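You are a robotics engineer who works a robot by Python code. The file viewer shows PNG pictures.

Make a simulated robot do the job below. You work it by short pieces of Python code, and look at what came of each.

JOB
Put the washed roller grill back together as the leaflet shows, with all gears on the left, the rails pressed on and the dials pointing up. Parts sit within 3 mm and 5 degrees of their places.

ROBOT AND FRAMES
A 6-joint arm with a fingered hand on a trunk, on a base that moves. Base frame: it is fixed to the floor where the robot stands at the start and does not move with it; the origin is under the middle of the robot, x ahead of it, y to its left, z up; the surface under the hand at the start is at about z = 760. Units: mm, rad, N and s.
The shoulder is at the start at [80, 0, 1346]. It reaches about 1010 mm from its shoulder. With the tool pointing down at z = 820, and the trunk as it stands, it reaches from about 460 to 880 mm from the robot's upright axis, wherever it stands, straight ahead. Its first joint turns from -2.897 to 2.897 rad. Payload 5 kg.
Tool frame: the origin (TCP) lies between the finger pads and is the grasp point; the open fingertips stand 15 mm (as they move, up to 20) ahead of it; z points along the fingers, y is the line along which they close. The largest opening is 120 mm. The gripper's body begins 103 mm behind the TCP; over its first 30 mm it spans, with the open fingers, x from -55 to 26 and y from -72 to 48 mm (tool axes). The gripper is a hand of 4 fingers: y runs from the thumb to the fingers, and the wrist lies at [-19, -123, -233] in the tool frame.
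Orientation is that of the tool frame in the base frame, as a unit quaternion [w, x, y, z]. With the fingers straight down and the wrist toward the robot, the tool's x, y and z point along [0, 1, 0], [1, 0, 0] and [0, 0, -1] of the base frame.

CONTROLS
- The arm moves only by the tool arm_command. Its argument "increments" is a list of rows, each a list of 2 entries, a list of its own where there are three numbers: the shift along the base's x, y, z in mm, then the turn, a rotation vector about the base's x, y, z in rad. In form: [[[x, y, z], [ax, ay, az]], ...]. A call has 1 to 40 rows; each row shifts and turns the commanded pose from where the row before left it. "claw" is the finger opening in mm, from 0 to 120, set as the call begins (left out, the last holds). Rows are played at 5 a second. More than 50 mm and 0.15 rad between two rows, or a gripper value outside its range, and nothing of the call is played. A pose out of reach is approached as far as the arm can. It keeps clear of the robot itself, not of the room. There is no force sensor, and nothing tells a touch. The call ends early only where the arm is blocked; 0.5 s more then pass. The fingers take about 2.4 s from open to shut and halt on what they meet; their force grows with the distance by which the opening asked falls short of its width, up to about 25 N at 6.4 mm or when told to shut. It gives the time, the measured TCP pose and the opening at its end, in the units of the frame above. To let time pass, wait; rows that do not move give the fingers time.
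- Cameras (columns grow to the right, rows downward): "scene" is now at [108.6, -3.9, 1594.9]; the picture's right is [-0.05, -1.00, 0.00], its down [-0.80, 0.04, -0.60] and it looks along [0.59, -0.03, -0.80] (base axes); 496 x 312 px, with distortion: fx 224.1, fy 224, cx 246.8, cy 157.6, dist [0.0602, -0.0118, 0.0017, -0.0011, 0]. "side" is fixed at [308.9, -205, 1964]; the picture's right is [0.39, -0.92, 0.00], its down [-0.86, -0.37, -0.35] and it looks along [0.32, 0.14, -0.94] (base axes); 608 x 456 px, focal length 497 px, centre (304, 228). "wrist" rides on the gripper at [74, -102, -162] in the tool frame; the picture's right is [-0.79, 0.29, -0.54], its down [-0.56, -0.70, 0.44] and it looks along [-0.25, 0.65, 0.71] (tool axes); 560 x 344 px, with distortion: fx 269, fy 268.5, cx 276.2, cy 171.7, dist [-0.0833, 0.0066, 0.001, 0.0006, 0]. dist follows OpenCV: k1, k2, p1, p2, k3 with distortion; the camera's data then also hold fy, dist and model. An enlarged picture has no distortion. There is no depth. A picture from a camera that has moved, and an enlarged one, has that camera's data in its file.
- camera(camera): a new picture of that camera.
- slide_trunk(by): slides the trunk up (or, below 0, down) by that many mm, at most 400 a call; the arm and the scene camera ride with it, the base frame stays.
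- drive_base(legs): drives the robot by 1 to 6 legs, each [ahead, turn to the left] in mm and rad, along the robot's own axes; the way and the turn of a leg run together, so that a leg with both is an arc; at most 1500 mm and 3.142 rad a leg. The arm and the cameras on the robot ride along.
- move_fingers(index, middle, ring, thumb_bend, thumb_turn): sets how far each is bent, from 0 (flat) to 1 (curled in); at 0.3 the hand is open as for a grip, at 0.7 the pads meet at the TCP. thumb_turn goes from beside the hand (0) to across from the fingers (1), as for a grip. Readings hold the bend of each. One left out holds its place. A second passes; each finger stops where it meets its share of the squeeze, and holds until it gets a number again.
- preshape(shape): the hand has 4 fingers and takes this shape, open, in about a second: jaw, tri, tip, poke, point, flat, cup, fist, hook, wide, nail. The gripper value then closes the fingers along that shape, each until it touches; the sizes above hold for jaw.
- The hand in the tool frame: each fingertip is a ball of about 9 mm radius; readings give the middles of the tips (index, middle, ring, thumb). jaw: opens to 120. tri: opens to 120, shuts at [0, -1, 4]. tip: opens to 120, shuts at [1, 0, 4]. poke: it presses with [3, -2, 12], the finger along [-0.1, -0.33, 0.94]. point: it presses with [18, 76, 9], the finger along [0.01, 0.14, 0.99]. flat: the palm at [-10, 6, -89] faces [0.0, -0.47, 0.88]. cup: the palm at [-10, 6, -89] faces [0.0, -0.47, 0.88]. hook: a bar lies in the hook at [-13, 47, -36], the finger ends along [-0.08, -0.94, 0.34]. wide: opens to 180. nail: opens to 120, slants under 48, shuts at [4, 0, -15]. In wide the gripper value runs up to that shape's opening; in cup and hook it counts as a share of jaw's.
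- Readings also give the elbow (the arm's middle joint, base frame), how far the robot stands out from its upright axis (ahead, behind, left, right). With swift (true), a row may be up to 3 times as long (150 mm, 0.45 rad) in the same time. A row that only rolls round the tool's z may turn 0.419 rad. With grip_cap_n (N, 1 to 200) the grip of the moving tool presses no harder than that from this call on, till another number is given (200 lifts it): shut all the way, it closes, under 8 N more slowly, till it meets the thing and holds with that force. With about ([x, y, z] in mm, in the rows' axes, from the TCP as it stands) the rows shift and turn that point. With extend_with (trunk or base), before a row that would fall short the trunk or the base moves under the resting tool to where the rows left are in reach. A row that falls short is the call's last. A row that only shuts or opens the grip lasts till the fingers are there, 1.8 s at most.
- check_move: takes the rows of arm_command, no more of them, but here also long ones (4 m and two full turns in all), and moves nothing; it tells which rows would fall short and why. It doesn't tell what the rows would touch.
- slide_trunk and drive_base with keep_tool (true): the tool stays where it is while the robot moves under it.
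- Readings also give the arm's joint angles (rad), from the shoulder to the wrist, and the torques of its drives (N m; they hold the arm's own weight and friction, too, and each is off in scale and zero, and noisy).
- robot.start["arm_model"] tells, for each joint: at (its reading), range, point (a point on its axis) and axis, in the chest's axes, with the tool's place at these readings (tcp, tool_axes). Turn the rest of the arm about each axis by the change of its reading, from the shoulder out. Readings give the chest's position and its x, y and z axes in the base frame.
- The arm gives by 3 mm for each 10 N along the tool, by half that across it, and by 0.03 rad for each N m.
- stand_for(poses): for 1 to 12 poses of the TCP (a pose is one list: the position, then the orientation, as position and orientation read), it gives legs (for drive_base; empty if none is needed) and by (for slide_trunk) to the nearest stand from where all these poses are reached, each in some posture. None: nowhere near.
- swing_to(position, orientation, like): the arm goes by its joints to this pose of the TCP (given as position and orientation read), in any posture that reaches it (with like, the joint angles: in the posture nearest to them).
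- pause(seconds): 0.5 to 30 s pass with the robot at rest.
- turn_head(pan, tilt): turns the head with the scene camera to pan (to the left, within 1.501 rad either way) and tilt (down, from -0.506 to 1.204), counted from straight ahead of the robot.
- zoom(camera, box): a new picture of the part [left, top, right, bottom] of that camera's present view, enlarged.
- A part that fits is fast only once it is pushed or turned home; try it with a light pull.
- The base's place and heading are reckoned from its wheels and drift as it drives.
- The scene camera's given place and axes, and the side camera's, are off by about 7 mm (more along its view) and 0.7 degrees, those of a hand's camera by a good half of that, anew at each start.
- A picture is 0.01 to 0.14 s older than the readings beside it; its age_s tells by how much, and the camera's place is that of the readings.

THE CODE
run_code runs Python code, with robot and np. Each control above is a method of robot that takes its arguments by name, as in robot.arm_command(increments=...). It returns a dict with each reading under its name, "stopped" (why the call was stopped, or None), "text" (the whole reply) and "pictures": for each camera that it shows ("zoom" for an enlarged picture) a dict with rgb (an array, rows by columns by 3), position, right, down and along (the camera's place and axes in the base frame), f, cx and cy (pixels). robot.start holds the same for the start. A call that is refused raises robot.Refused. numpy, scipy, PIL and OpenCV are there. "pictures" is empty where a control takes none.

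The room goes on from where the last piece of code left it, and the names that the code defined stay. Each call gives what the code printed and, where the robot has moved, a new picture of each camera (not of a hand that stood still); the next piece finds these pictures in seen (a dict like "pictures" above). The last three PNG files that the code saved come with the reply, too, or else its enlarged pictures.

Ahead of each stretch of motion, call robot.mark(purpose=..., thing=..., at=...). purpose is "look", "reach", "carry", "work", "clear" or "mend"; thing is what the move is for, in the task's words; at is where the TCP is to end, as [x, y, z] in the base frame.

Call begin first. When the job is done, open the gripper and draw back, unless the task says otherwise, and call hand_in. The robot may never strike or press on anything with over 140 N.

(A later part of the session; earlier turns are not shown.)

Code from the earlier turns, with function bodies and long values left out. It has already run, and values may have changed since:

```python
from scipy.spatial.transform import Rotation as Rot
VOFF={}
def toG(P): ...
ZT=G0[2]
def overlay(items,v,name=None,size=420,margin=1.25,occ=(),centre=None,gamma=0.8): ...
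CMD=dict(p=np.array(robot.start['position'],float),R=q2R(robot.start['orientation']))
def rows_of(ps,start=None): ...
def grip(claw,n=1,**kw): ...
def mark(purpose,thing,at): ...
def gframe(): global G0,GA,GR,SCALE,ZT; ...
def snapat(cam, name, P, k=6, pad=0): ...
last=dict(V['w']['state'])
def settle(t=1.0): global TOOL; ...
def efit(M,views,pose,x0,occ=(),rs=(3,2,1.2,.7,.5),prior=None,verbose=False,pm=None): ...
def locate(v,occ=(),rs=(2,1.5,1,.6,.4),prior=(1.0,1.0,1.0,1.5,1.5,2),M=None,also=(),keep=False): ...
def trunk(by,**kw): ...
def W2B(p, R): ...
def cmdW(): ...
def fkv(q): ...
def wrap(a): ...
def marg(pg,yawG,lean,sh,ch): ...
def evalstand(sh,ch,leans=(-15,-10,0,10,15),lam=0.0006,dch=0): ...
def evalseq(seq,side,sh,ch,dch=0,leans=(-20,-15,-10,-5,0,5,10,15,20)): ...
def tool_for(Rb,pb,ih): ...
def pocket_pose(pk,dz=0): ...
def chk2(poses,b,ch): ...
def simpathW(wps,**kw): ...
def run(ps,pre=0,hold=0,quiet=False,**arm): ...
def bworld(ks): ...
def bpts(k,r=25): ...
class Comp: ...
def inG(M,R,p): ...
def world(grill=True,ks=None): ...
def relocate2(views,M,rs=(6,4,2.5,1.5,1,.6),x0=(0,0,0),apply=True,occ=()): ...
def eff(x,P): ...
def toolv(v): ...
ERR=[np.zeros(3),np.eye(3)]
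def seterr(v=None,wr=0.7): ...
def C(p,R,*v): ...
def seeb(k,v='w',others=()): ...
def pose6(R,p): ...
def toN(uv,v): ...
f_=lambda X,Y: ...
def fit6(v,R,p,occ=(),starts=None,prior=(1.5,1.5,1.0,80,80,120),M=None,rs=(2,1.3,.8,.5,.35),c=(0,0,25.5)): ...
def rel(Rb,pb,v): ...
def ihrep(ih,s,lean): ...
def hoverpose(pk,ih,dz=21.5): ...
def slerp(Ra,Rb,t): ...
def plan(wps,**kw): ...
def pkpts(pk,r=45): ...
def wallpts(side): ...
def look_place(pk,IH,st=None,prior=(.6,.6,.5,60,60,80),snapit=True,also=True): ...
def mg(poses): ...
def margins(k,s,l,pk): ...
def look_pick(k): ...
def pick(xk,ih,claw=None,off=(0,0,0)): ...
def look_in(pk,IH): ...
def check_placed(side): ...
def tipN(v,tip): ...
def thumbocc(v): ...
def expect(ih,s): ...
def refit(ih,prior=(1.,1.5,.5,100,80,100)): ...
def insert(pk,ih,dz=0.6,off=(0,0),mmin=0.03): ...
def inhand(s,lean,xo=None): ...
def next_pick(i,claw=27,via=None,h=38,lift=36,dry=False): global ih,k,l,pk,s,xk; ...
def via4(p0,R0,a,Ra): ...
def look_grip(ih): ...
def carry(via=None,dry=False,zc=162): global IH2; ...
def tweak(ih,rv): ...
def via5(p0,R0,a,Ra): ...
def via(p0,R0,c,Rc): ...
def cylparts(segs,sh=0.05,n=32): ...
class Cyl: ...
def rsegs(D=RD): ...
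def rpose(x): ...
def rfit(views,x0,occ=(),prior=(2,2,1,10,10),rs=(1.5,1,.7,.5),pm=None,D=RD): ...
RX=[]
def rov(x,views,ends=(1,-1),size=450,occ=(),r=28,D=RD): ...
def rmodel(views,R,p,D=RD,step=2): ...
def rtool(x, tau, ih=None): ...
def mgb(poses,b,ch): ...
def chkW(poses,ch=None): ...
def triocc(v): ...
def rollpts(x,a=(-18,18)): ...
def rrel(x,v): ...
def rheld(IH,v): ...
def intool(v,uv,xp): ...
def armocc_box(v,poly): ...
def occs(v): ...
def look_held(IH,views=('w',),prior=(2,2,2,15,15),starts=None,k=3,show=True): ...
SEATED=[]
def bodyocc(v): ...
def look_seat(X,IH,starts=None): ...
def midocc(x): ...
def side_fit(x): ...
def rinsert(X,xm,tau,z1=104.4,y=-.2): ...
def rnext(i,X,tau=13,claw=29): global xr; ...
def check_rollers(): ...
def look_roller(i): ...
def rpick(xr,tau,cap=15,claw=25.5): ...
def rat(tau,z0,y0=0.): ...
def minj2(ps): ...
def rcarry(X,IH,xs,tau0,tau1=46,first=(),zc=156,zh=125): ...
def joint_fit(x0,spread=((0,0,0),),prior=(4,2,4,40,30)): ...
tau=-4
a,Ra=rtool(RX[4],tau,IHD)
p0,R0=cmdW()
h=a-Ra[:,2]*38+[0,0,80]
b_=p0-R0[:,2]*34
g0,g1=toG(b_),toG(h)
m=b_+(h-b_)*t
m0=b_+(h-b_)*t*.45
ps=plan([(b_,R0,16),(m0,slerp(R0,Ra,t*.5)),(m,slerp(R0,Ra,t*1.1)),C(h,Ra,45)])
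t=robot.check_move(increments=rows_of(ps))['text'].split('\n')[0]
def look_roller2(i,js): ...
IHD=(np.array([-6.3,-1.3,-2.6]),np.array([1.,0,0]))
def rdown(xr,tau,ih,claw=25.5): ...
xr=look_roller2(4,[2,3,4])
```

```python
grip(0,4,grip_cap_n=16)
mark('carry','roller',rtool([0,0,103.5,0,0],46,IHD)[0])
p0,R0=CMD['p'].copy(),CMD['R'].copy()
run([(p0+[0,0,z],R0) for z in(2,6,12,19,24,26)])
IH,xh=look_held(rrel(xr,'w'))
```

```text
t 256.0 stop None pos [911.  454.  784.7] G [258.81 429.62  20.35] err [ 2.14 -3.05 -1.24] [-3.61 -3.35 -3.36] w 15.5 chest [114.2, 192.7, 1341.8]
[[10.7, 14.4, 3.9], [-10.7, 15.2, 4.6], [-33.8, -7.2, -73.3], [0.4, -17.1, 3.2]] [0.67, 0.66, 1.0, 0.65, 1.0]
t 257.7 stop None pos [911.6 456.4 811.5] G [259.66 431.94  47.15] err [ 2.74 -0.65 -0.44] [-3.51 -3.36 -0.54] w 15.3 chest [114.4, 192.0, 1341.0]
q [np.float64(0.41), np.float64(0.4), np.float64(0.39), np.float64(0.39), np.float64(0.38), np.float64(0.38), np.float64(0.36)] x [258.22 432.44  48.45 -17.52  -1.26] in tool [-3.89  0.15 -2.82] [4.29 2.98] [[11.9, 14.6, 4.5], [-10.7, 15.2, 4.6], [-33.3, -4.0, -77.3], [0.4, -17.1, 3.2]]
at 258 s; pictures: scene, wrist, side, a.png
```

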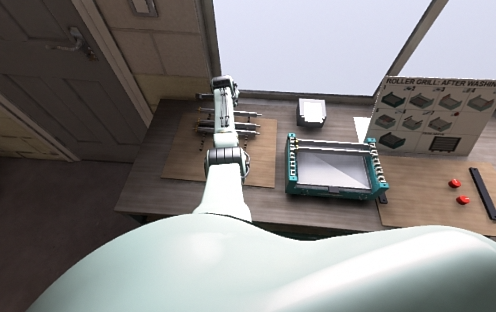

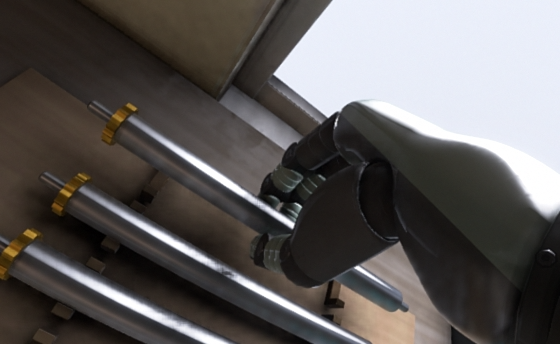

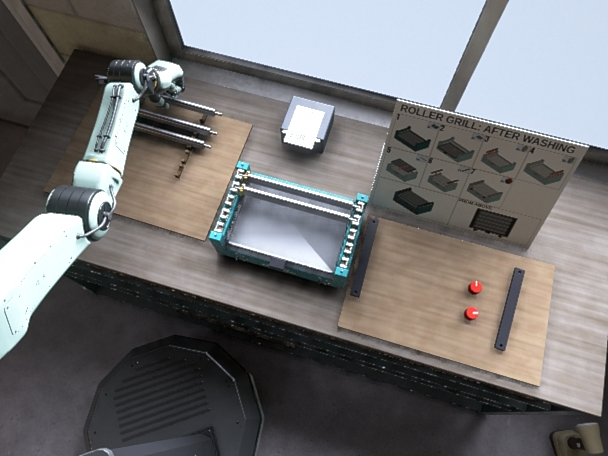

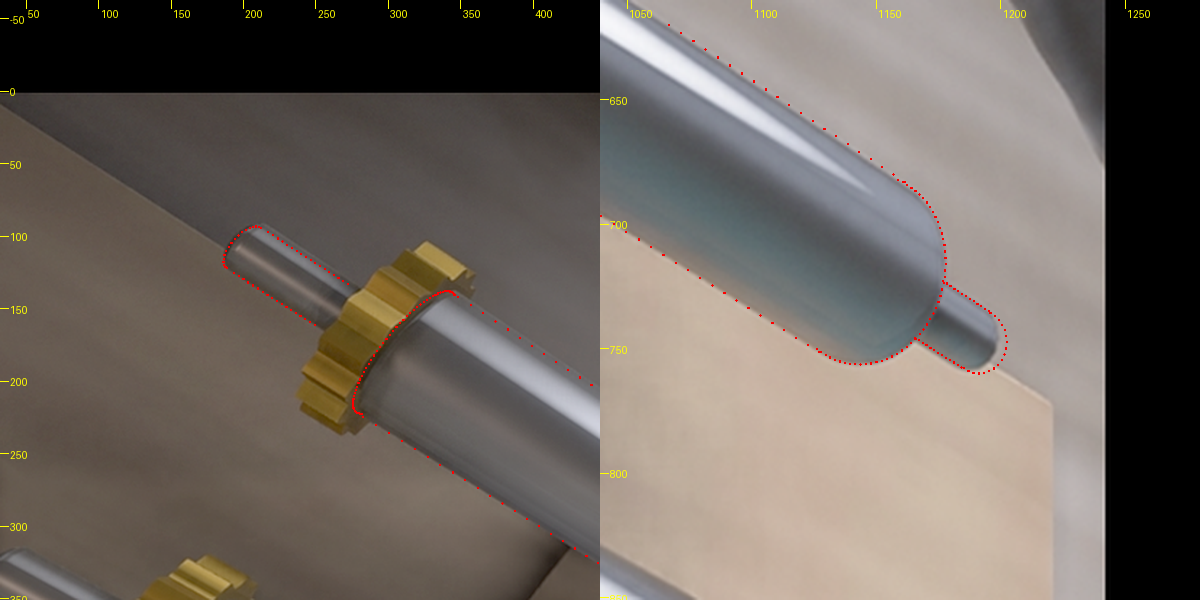

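```python
ps=rcarry(0,IH,xh,-4)
if ps: run(ps); IH,x=look_seat(0,IH)
```

```text
19 rows, least margin 0.61 at 5
[[255, 425, 58], [250, 410, 80], [245, 395, 101], [239, 379, 123], [230, 357, 141], [215, 330, 152], [196, 299, 153], [177, 268, 153], [158, 238, 153], [138, 207, 153], [119, 176, 153], [98, 146, 153], [76, 117, 152], [55, 88, 151], [33, 58, 151], [12, 29, 150], [2, 11, 140], [2, 5, 128], [2, 3, 123]]
(array([0.77, 0.74, 0.73, 0.72, 0.68, 0.62, 0.53, 0.44, 0.37, 0.29, 0.23, 0.17, 0.11, 0.07, 0.05, 0.04, 0.04, 0.05, 0.06]), array([0.46, 0.48, 0.5 , 0.53, 0.56, 0.61, 0.66, 0.72, 0.79, 0.87, 0.95, 1.05, 1.15, 1.25, 1.36, 1.47, 1.52, 1.53, 1.54]))
every row is in reach
t 262.0 stop None pos [701.2   0.4 886.3] G [  2.36   0.66 121.95] err [ 0.87 -2.05 -0.98] [-0.37  0.   -3.28] w 15.4 chest [114.3, 191.8, 1341.0]
med 0.033 n 439 q 0.16 sd [0.24 0.46 0.3  0.72 1.5  1.58]
w voff [-0.92 -2.17 -1.11 -0.57  0.57 -2.27]
q [np.float64(0.44), np.float64(0.44), np.float64(0.44), np.float64(0.43), np.float64(0.41), np.float64(0.4), np.float64(0.17)] x [ -1.75   0.89 123.63  -8.48  14.7 ] 2nd [ -1.67   0.96 123.61  -9.55  14.53] sd [0.39 0.35 0.11 5.02 1.24] 
in tool [-4.3  -0.43 -3.74] [22.1  -0.65] [[11.3, 14.1, 3.5], [-11.8, 15.0, 3.5], [-33.3, -4.0, -77.3], [0.4, -17.1, 3.2]]
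err G [ 0.1  -0.99 -1.6 ] [-2.61  1.34 -4.67]
at 262 s; pictures: scene, wrist, side, a.png
```

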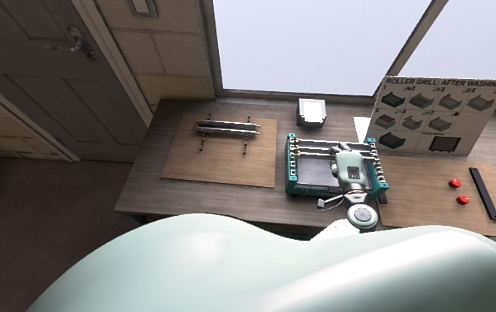

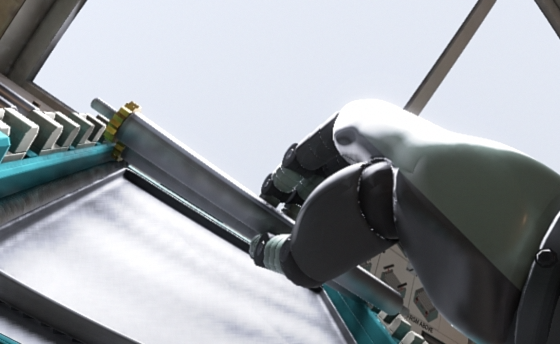

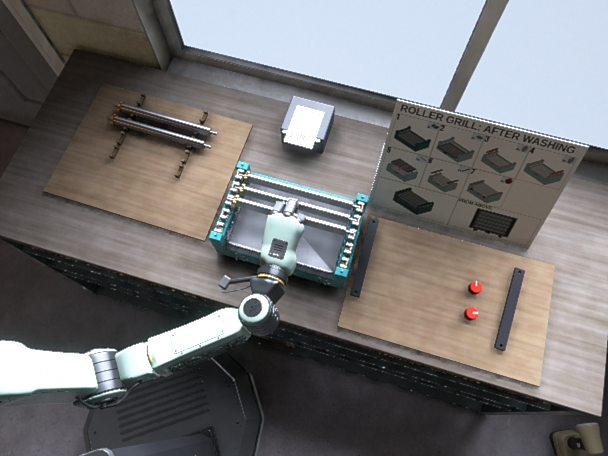

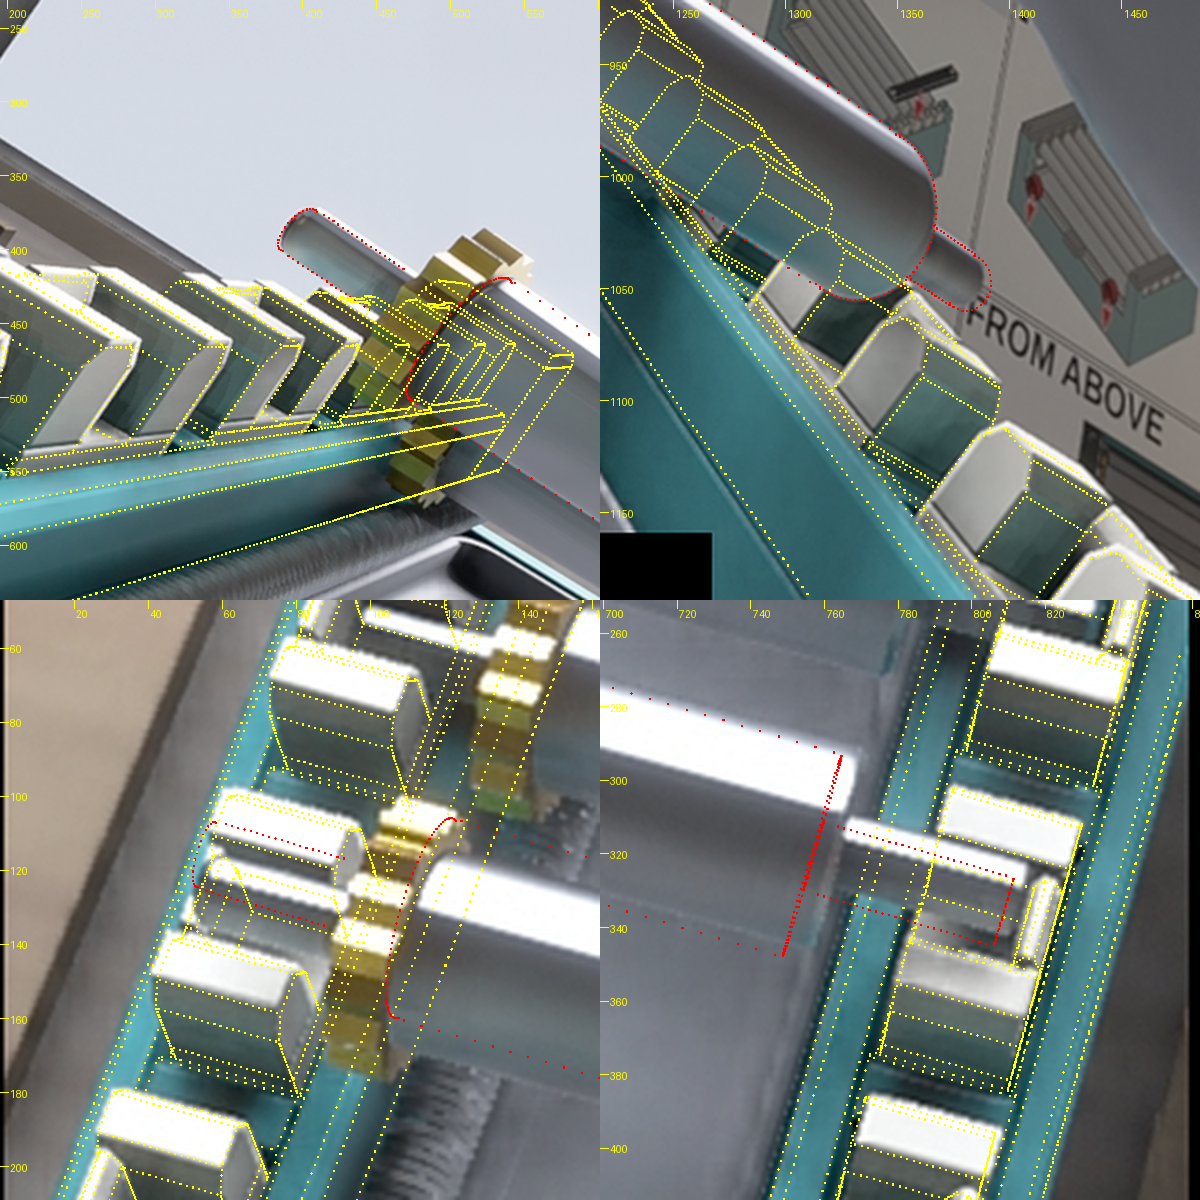

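```python
xw,xd=joint_fit(np.array([-3,0,123.6,8,14.]),spread=[(a,b,c) for a in(-8,0,8) for b in(-6,6) for c in(-1,1)])
```

```text
[(np.float64(0.38), array([ -3.57,  -0.94, 124.09,  16.62,  20.94])), (np.float64(0.38), array([ -3.56,  -0.94, 124.09,  16.73,  20.97])), (np.float64(0.38), array([ -3.58,  -0.96, 124.11,  16.73,  20.95]))]
wrist [ -3.31  -0.87 124.05  15.66  20.71] 0.48 [-6.06 -1.23 -5.15] [  9.61 -22.15]
side [ -3.58  -1.21 124.05  16.6   20.73] 0.24
at 262 s; pictures: a.png
```

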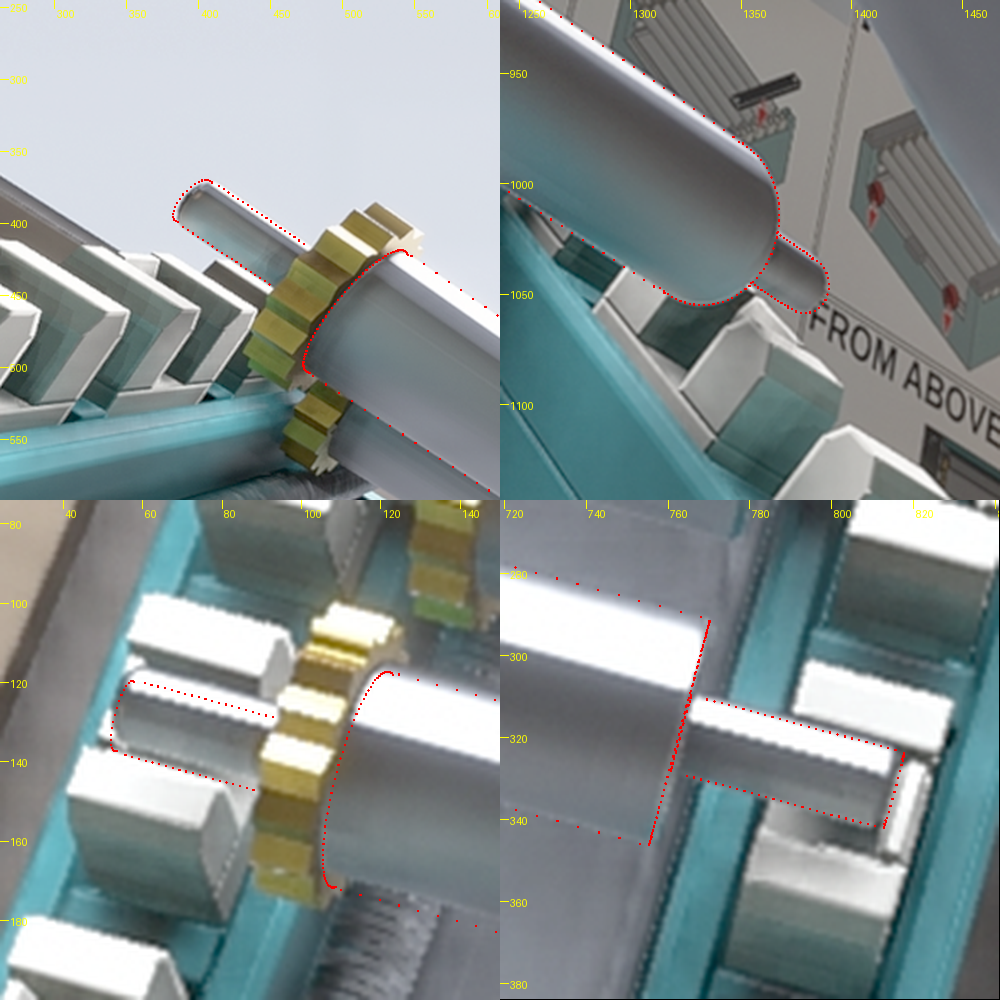

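```python
def rinsert2(X,xm,tau,z1=104.0,y=.1):
    I=rrel(xm,'w'); tgt=np.array([X,y,0,0,0.]); ps=[]
    for z,s in((123.3,.35),(122,.8),(120,1),(117,1),(113.5,1),(110,1),(107,1),(z1+1,1),(z1,1)):
        x=xm+(tgt-xm)*s; x[2]=z+(xm[2]-124.5)*(1-s); ps.append(W2B(*C(*rtool(x,tau,I))))
    print(Rot.from_matrix(ps[0][1]@CMD['R'].T).as_rotvec()*1e3,ps[0][0]-CMD['p'])
    run(ps); return I
xm=(xw+xd)/2; I=rinsert2(0,xm,46)
IH,x=look_seat(0,I)
xw,xd=joint_fit(np.array([0,0,104,0,0.]),spread=[(a,b,0) for a in(-6,6) for b in(-8,0,8)])
```

```text
[-7.73 -2.85 -7.1 ] [ 1.2   0.48 -1.08]
t 264.2 stop None pos [705.2   3.2 866.7] G [  6.63   3.02 102.35] err [ 1.44 -0.61 -0.41] [-2.03  1.61 -7.73] w 15.2 chest [114.1, 191.8, 1341.0]
med 0.045 n 502 q 0.17 sd [0.26 0.43 0.22 0.52 1.02 1.56]
w voff [-0.76 -0.73 -0.16 -1.18  0.37 -1.02]
q [np.float64(0.59), np.float64(0.57), np.float64(0.56), np.float64(0.55), np.float64(0.55), np.float64(0.55), np.float64(0.54)] x [ -0.82  -0.44 105.18  -5.92   0.54] 2nd [ -0.8   -0.43 105.19  -5.77   0.52] sd [0.46 0.27 0.11 5.29 1.23] 
in tool [-6.22 -1.49 -6.26] [  9.84 -22.95] [[11.3, 14.1, 3.5], [-10.9, 14.5, 4.1], [-33.3, -4.0, -77.3], [0.4, -17.1, 3.2]]
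err G [ 0.16 -1.58 -0.99] [-2.   -0.03 -9.14]
[(np.float64(0.32), array([ -0.09,  -0.53, 105.05,   6.53,   2.79])), (np.float64(0.31), array([ -0.09,  -0.57, 105.06,   6.82,   2.69])), (np.float64(0.29), array([  0.38,  -0.3 , 104.96,   1.56,   1.72]))]
wrist [ -0.03  -0.5  105.04   5.83   2.58] 0.53 [-6.27 -1.04 -5.58] [  3.15 -32.82]
side [ -0.02  -0.82 105.04   7.26   2.56] 0.16
at 264 s; pictures: scene, wrist, side, a.png
```

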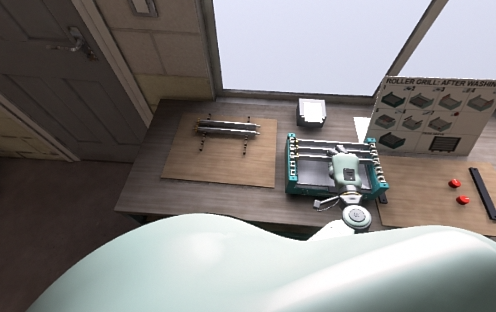

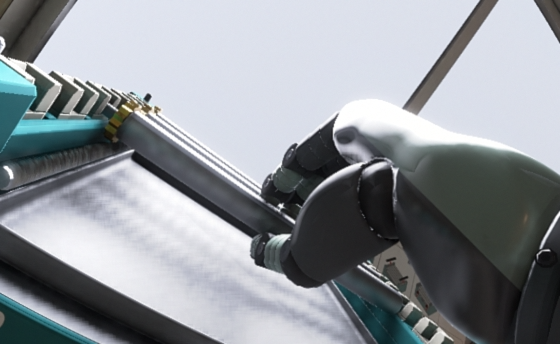

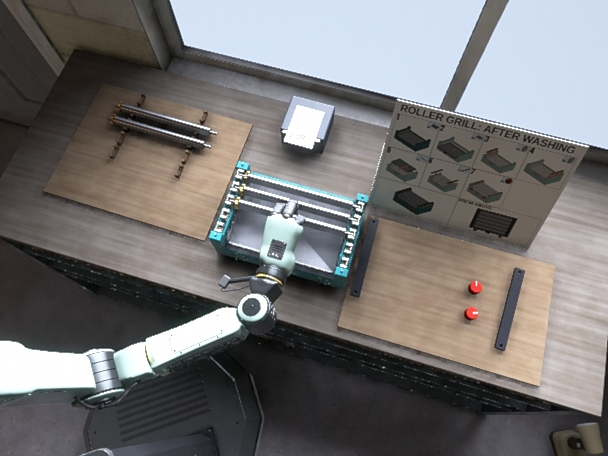

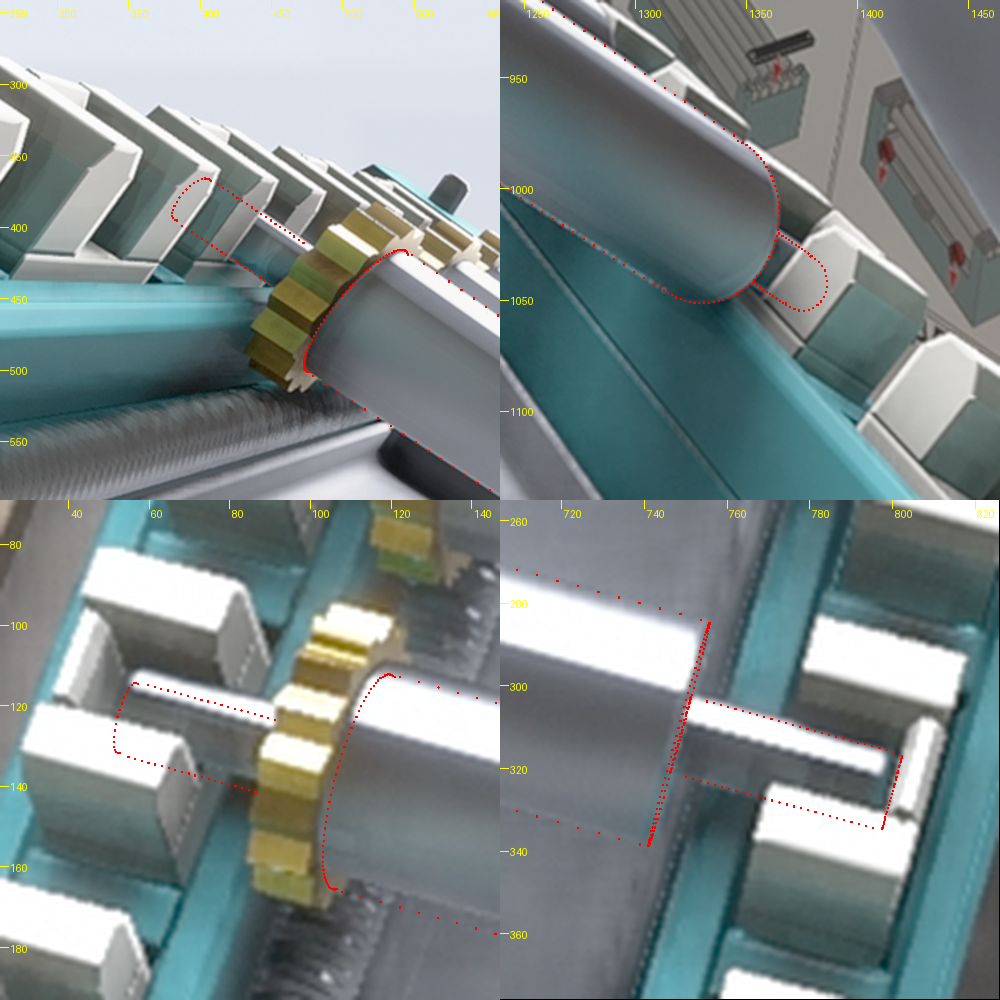

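```python
def rnext2(i,X,js,tau=-4,claw=28):
    global xr
    SEATED.append(np.array([X,.3,103.4,0,0]))
    ERR[0]=GR@np.array([2.3,-2.4,-.3]); ERR[1]=Rot.from_rotvec(GR@np.array([-5,-1.5,-4])*1e-3).as_matrix()
    a,Ra=rtool(RX[i],tau,IHD); p0,R0=cmdW(); h=a-Ra[:,2]*38
    b=p0-R0[:,2]*40; g0,g1=toG(b),toG(h); t=(205-g0[1])/(g1[1]-g0[1]); m=b+(h-b)*t; m[2]=ZT+156; m0=b+(h-b)*t*.45; m0[2]=ZT+154
    pre=[W2B(p0+[0,0,dz]-R0[:,2]*d,R0) for d,dz in((0,-.7),(0,-1),(.7,-.7),(3,0))]
    ps=pre+plan([(b,R0,16),(m0,slerp(R0,Ra,t*.5)),(m,slerp(R0,Ra,t*1.1)),C(h,Ra,40)],start=pre[-1]); print(np.array([toG(p) for p,R in ps]).round(0).astype(int).tolist())
    t=robot.check_move(increments=rows_of(ps))['text'].split('\n')[0]; print(t); assert t.startswith('every')
    mark('reach','roller',a); run(ps,claw=claw); settle(.8); print(last['fingertips']); xr=look_roller2(i,js)
rnext2(3,0,[2,3]); check_rollers()
```

```text
16 rows, least margin 0.54 at 5
[[5, 4, 102], [5, 4, 102], [5, 4, 103], [3, 4, 105], [-2, 4, 110], [-13, 4, 121], [-12, 25, 136], [8, 61, 145], [29, 97, 152], [49, 134, 155], [70, 170, 155], [90, 205, 152], [107, 237, 141], [124, 268, 128], [141, 299, 116], [158, 329, 103], [175, 360, 90], [192, 391, 78], [209, 422, 65], [215, 434, 60]]
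every row is in reach
t 269.5 stop None pos [868.8 452.7 822.4] G [216.71 432.77  58.05] err [ 1.44 -1.1  -1.62] [-10.94   4.36  -5.07] w 29.4 chest [114.1, 191.9, 1341.0]
[[10.5, 22.8, 4.5], [-11.3, 24.2, 4.0], [-33.7, -9.2, -66.4], [0.4, -25.0, 3.4]]
med 0.049 n 110 q 0.17 sd [0.47 0.51 0.39 1.81 2.29 0.71]
w voff [ 1.13 -1.61  0.79 -0.71 -1.07 -0.18]
own shift [-0.24 -0.12  0.1   1.44 -0.55] 0.34
err G [ 1.95 -2.32 -0.36] [-10.6    1.2   -4.04]
roller in tool [-6.3  -1.1  35.27] [999.99  -1.85  -4.97]
med 0.064 n 1563 q 0.18 sd [0.69 0.7  0.64 0.82 0.87 0.72]
s voff [ 0.05 -0.16 -0.38  0.26  0.3  -0.79]
seated [ -0.61   0.5  105.17   2.55   1.93] 0.2
at 269 s; pictures: scene, wrist, side, a.png, b.png
```

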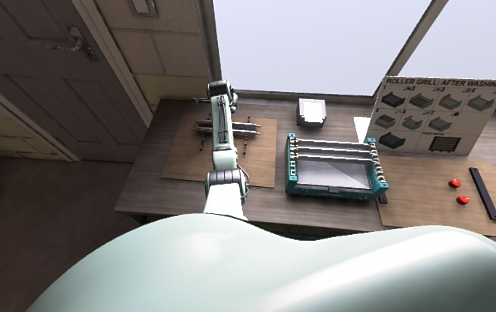

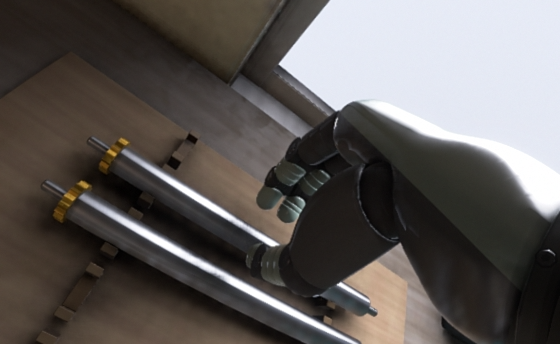

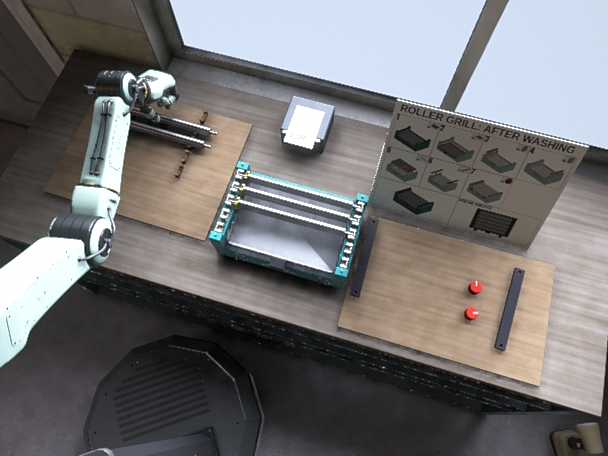

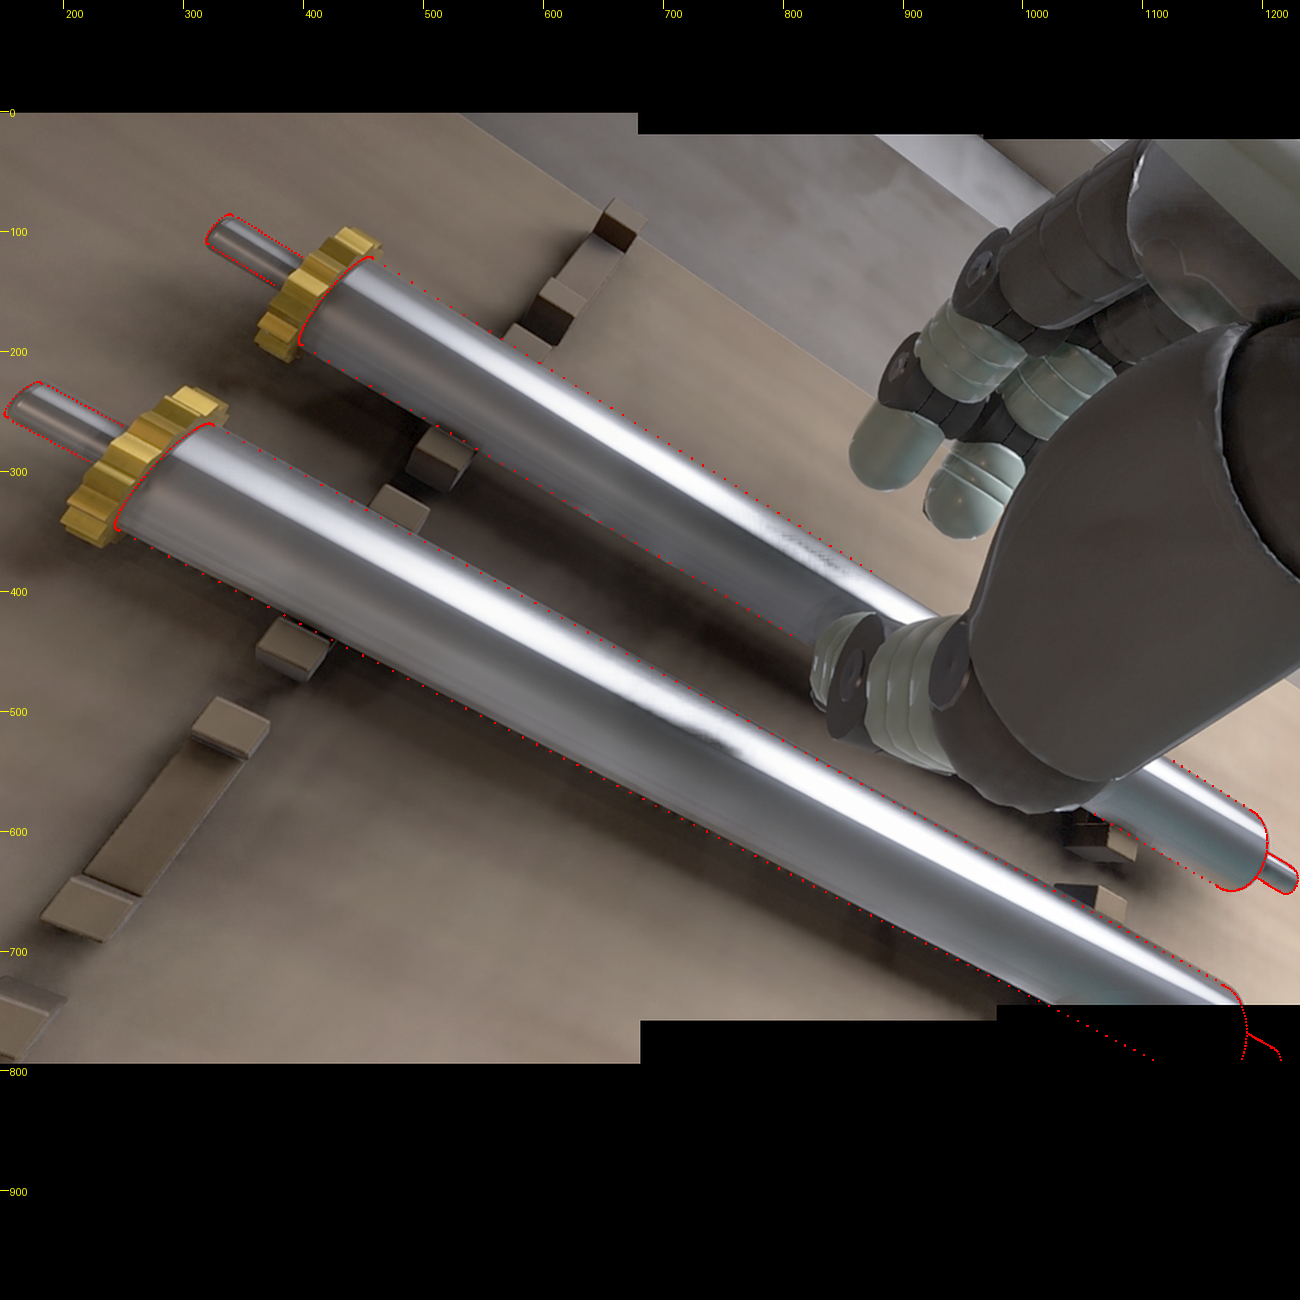

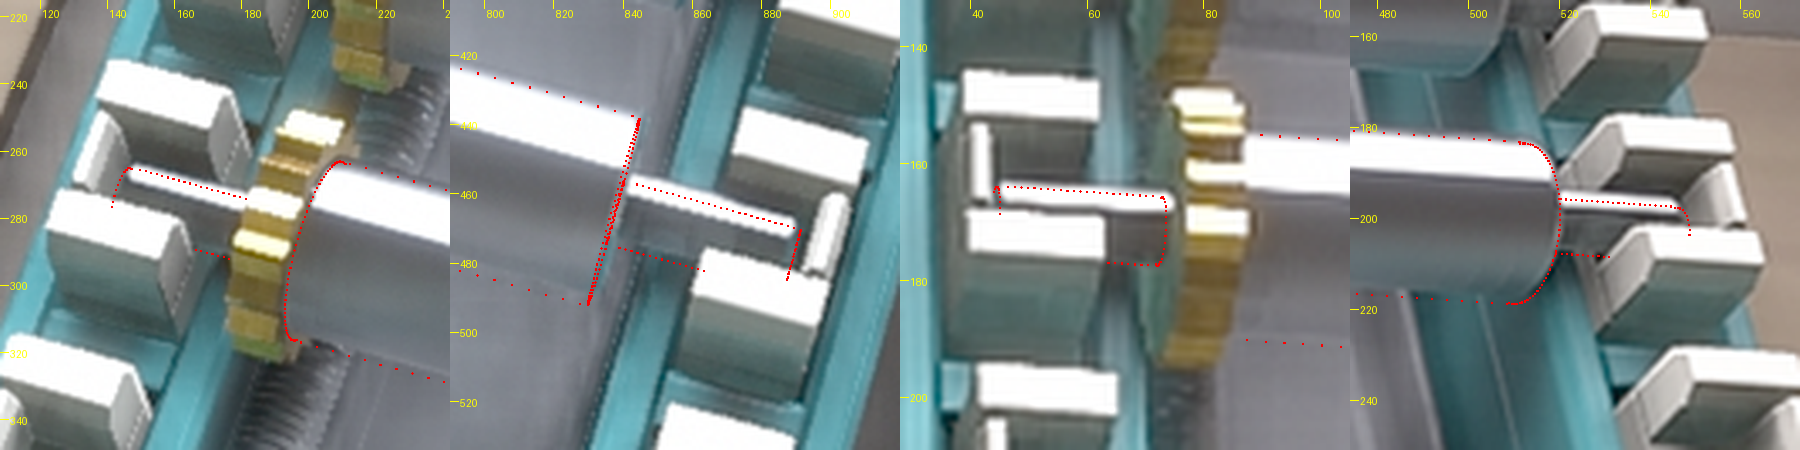

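```python
IHD=(np.array([-6.3,-1.0,-2.3]),np.array([1.,0,0]))
rdown(xr,-4,IHD); grip(0,4,grip_cap_n=16); settle(.3); xr=look_roller2(3,[2,3]); IH=rrel(xr,'w')
```

```text
t 271.0 stop None pos [868.4 451.4 786.3] G [216.17 431.52  21.95] err [ 3.84 -1.98 -0.29] [-9.96  0.97 -5.45] w 24.0 chest [114.3, 191.9, 1341.0]
[[10.9, 22.3, 5.1], [-10.7, 21.1, 5.2], [-33.0, -8.1, -64.5], [-0.1, -22.0, 3.9]]
t 272.8 stop None pos [866.1 453.  784.9] G [214.05 433.36  20.55] err [ 1.54 -0.38 -1.69] [-9.96  0.97 -5.45] w 15.4 chest [114.1, 192.0, 1341.0]
[[11.4, 16.3, 4.3], [-11.6, 15.6, 2.7], [-32.4, -5.1, -75.4], [0.0, -15.7, 2.9]] [0.66, 0.66, 1.0, 0.65, 1.0]
med 0.053 n 133 q 0.19 sd [0.39 0.39 0.35 1.52 2.33 0.91]
w voff [ 1.52 -0.81  0.05  1.64 -0.23 -8.88]
own shift [ 0.18  0.26  0.13  1.06 -0.64] 0.27
err G [ 2.1  -1.98 -2.04] [-10.57   1.56  -9.87]
roller in tool [-6.28 -0.8  -4.  ] [999.97  -6.86  -2.6 ]
at 273 s; pictures: scene, wrist, side, a.png
```

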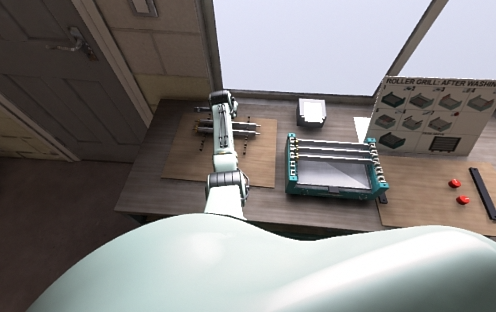

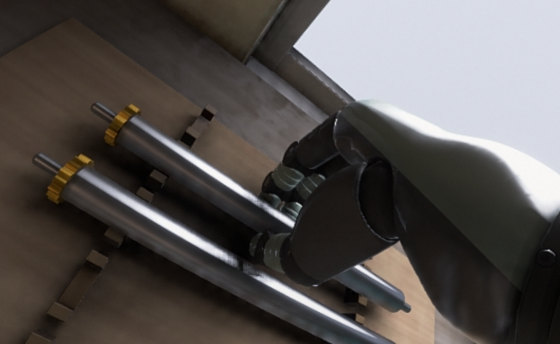

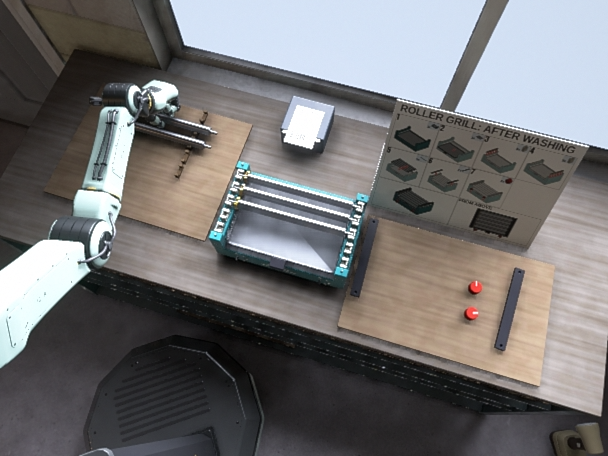

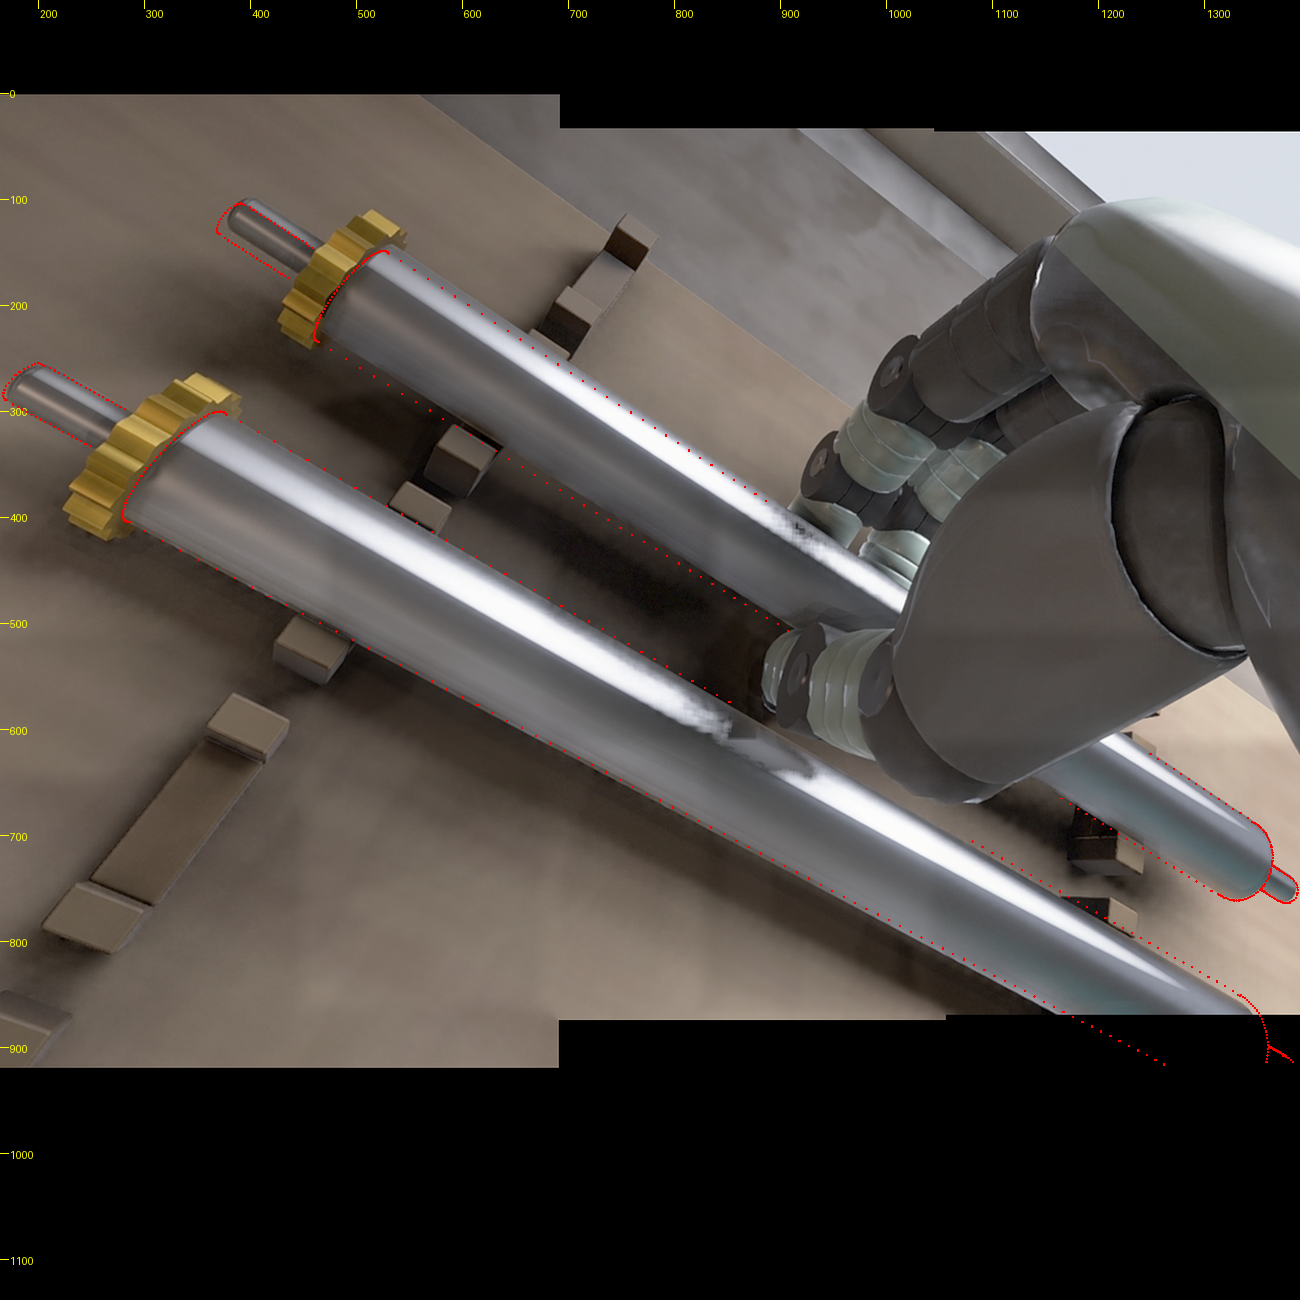

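```python
d=np.array([1,.008,-.018]); IH=(np.array([-6.2,-1.1,-5.]),d/np.linalg.norm(d))
p0,R0=cmdW(); ps=rcarry(-36,IH,xr,-4,49,first=[(p0+[0,0,8],R0,8),(p0+[0,0,34],R0,16)])
if ps:
    run(ps); IH,x=look_seat(-36,IH)
    xw,xd=joint_fit(np.array([-36,0,124.5,0,0.]),spread=[(a,b,c) for a in(-12,0,12) for b in(-12,0,12) for c in(-2,1)])
```

```text
21 rows, least margin 0.54 at 7
[[213, 434, 26], [213, 434, 38], [212, 432, 55], [208, 418, 76], [202, 402, 97], [197, 385, 118], [189, 365, 136], [175, 338, 148], [157, 307, 151], [139, 275, 151], [120, 244, 151], [101, 213, 152], [82, 182, 152], [62, 151, 151], [41, 121, 151], [20, 91, 150], [-1, 62, 150], [-22, 32, 150], [-32, 13, 140], [-32, 7, 127], [-32, 5, 122]]
(array([ 0.63,  0.63,  0.63,  0.62,  0.61,  0.6 ,  0.58,  0.53,  0.44,  0.36,  0.27,  0.2 ,  0.13,  0.07,  0.02, -0.02, -0.04, -0.04, -0.03, -0.02, -0.01]), array([0.43, 0.43, 0.44, 0.46, 0.48, 0.51, 0.54, 0.58, 0.64, 0.71, 0.78, 0.87, 0.96, 1.07, 1.18, 1.3 , 1.42, 1.53, 1.59, 1.6 , 1.6 ]))
every row is in reach
t 277.5 stop None pos [668.5  -1.  885.8] G [-30.31   2.72 121.45] err [ 1.58 -2.22 -0.99] [ 1.56  1.28 -4.66] w 16.0 chest [114.3, 191.8, 1341.0]
med 0.031 n 518 q 0.21 sd [0.28 0.48 0.28 0.59 1.44 1.72]
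w voff [-0.76 -0.5  -0.95  1.08  1.04 -1.48]
q [np.float64(0.42), np.float64(0.4), np.float64(0.4), np.float64(0.39), np.float64(0.37), np.float64(0.37), np.float64(0.31)] x [-35.68  -0.4  124.94  10.71   8.99] 2nd [-35.58  -0.33 124.92   9.52   8.67] sd [0.49 0.3  0.1  5.52 0.99] 
in tool [-6.86  0.39 -5.52] [  3.75 -27.33] [[10.6, 14.6, 4.1], [-11.8, 16.0, 4.6], [-33.2, -4.6, -78.8], [0.6, -14.8, 3.4]]
err G [ 0.53 -2.04 -1.51] [ 4.02  2.83 -5.1 ]
[(np.float64(0.37), array([-35.21,  -1.05, 124.86,  12.23,   9.25])), (np.float64(0.36), array([-35.19,  -1.07, 124.85,  12.44,   9.46])), (np.float64(0.35), array([-35.22,  -1.06, 124.86,  12.23,   9.32]))]
wrist [-35.54  -1.18 124.92  14.8    9.54] 0.5 [-7.64  0.46 -5.4 ] [  1.47 -30.76]
side [-35.24  -1.1  124.92  12.19   9.56] 0.24
at 277 s; pictures: scene, wrist, side, a.png
```

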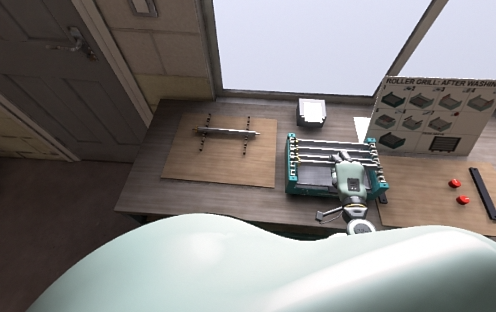

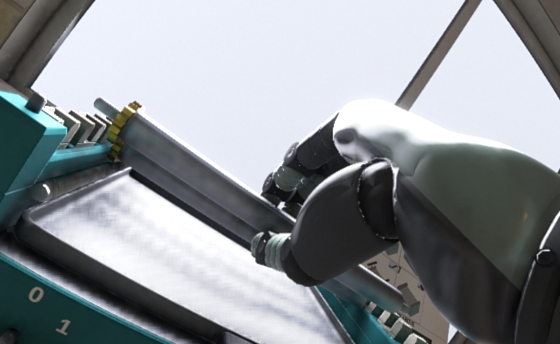

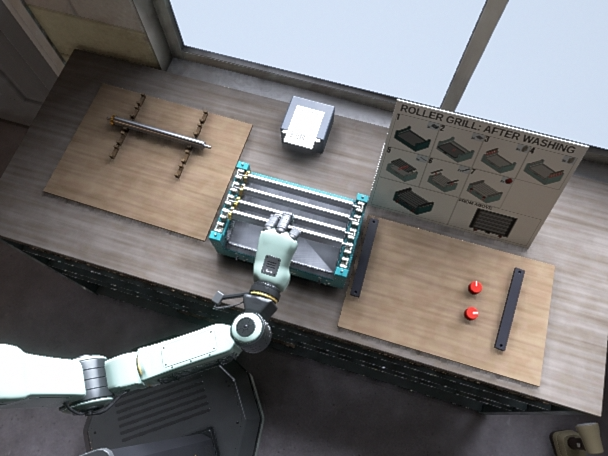

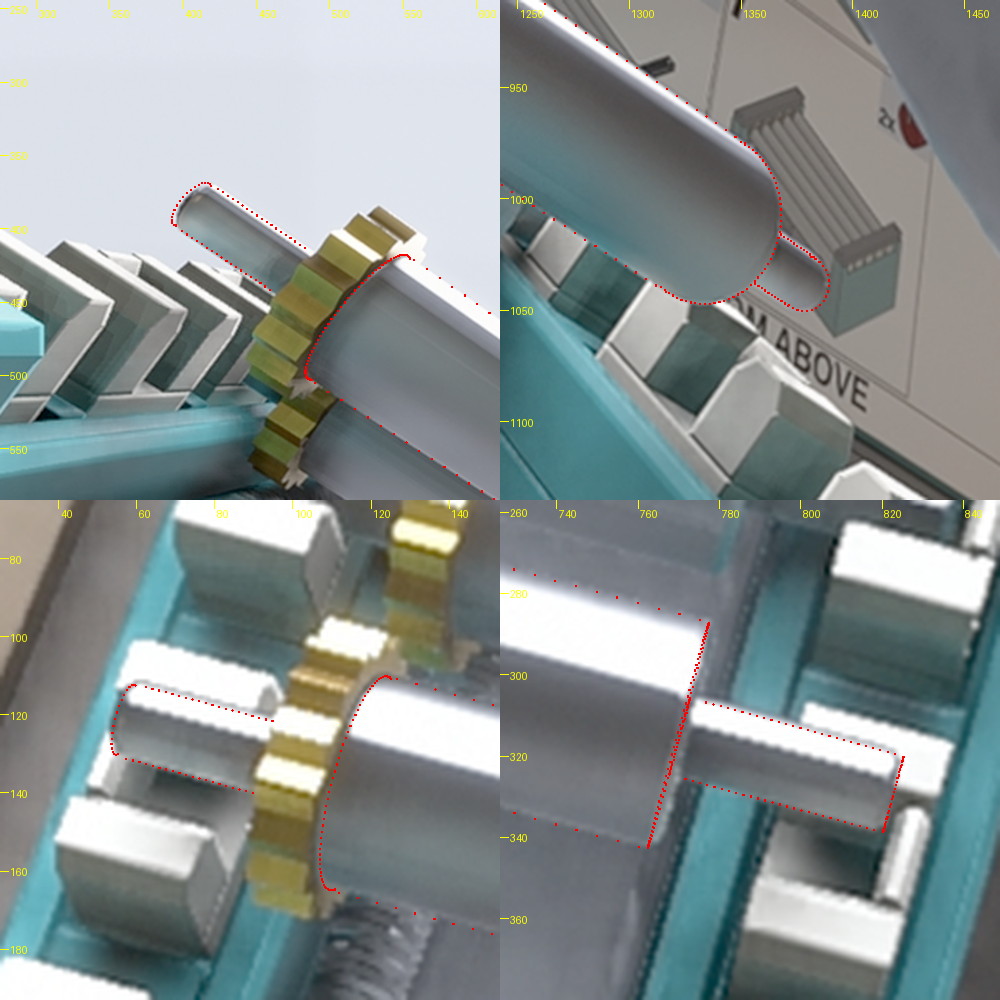

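```python
xm=(xw+xd)/2; I=rinsert2(-36,xm,49,z1=104.3)
IH,x=look_seat(-36,I)
xw,xd=joint_fit(np.array([-36,0,104.5,0,0.]),spread=[(a,b,0) for a in(-6,6) for b in(-8,0,8)])
```

```text
[-1.74 -3.25 -6.28] [-0.2   0.39 -1.36]
t 279.7 stop None pos [668.9   1.9 865.3] G [-29.6    5.56 100.95] err [ 2.59 -0.42 -0.81] [ 2.69  3.43 -5.19] w 16.1 chest [114.2, 191.8, 1341.0]
med 0.038 n 507 q 0.2 sd [0.27 0.42 0.21 0.45 1.03 1.57]
w voff [-1.99 -0.34 -0.42 -0.09  0.5  -1.66]
q [np.float64(0.6), np.float64(0.6), np.float64(0.59), np.float64(0.55), np.float64(0.5), np.float64(0.29), np.float64(0.21)] x [-36.06   0.81 105.02  -4.7    0.44] 2nd [-36.06   0.82 105.01  -4.86   0.47] sd [0.49 0.26 0.09 5.52 0.94] 
in tool [-7.66  0.7  -5.97] [  4.36 -33.49] [[9.9, 14.7, 3.4], [-11.8, 16.0, 4.6], [-33.2, -4.6, -78.8], [-0.1, -15.1, 3.0]]
err G [ 0.92 -1.32 -1.39] [-0.7   4.26 -9.74]
[(np.float64(0.35), array([-36.34,   0.67, 105.05,  -2.9 ,   0.83])), (np.float64(0.35), array([-36.34,   0.66, 105.05,  -2.88,   0.82])), (np.float64(0.35), array([-36.33,   0.65, 105.05,  -2.85,   0.83]))]
wrist [-36.15   0.77 105.03  -3.76   0.61] 0.6 [-7.71  0.66 -6.04] [  3.87 -34.31]
side [-36.41   0.43 105.04  -3.69   0.61] 0.18
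at 280 s; pictures: scene, wrist, side, a.png
```

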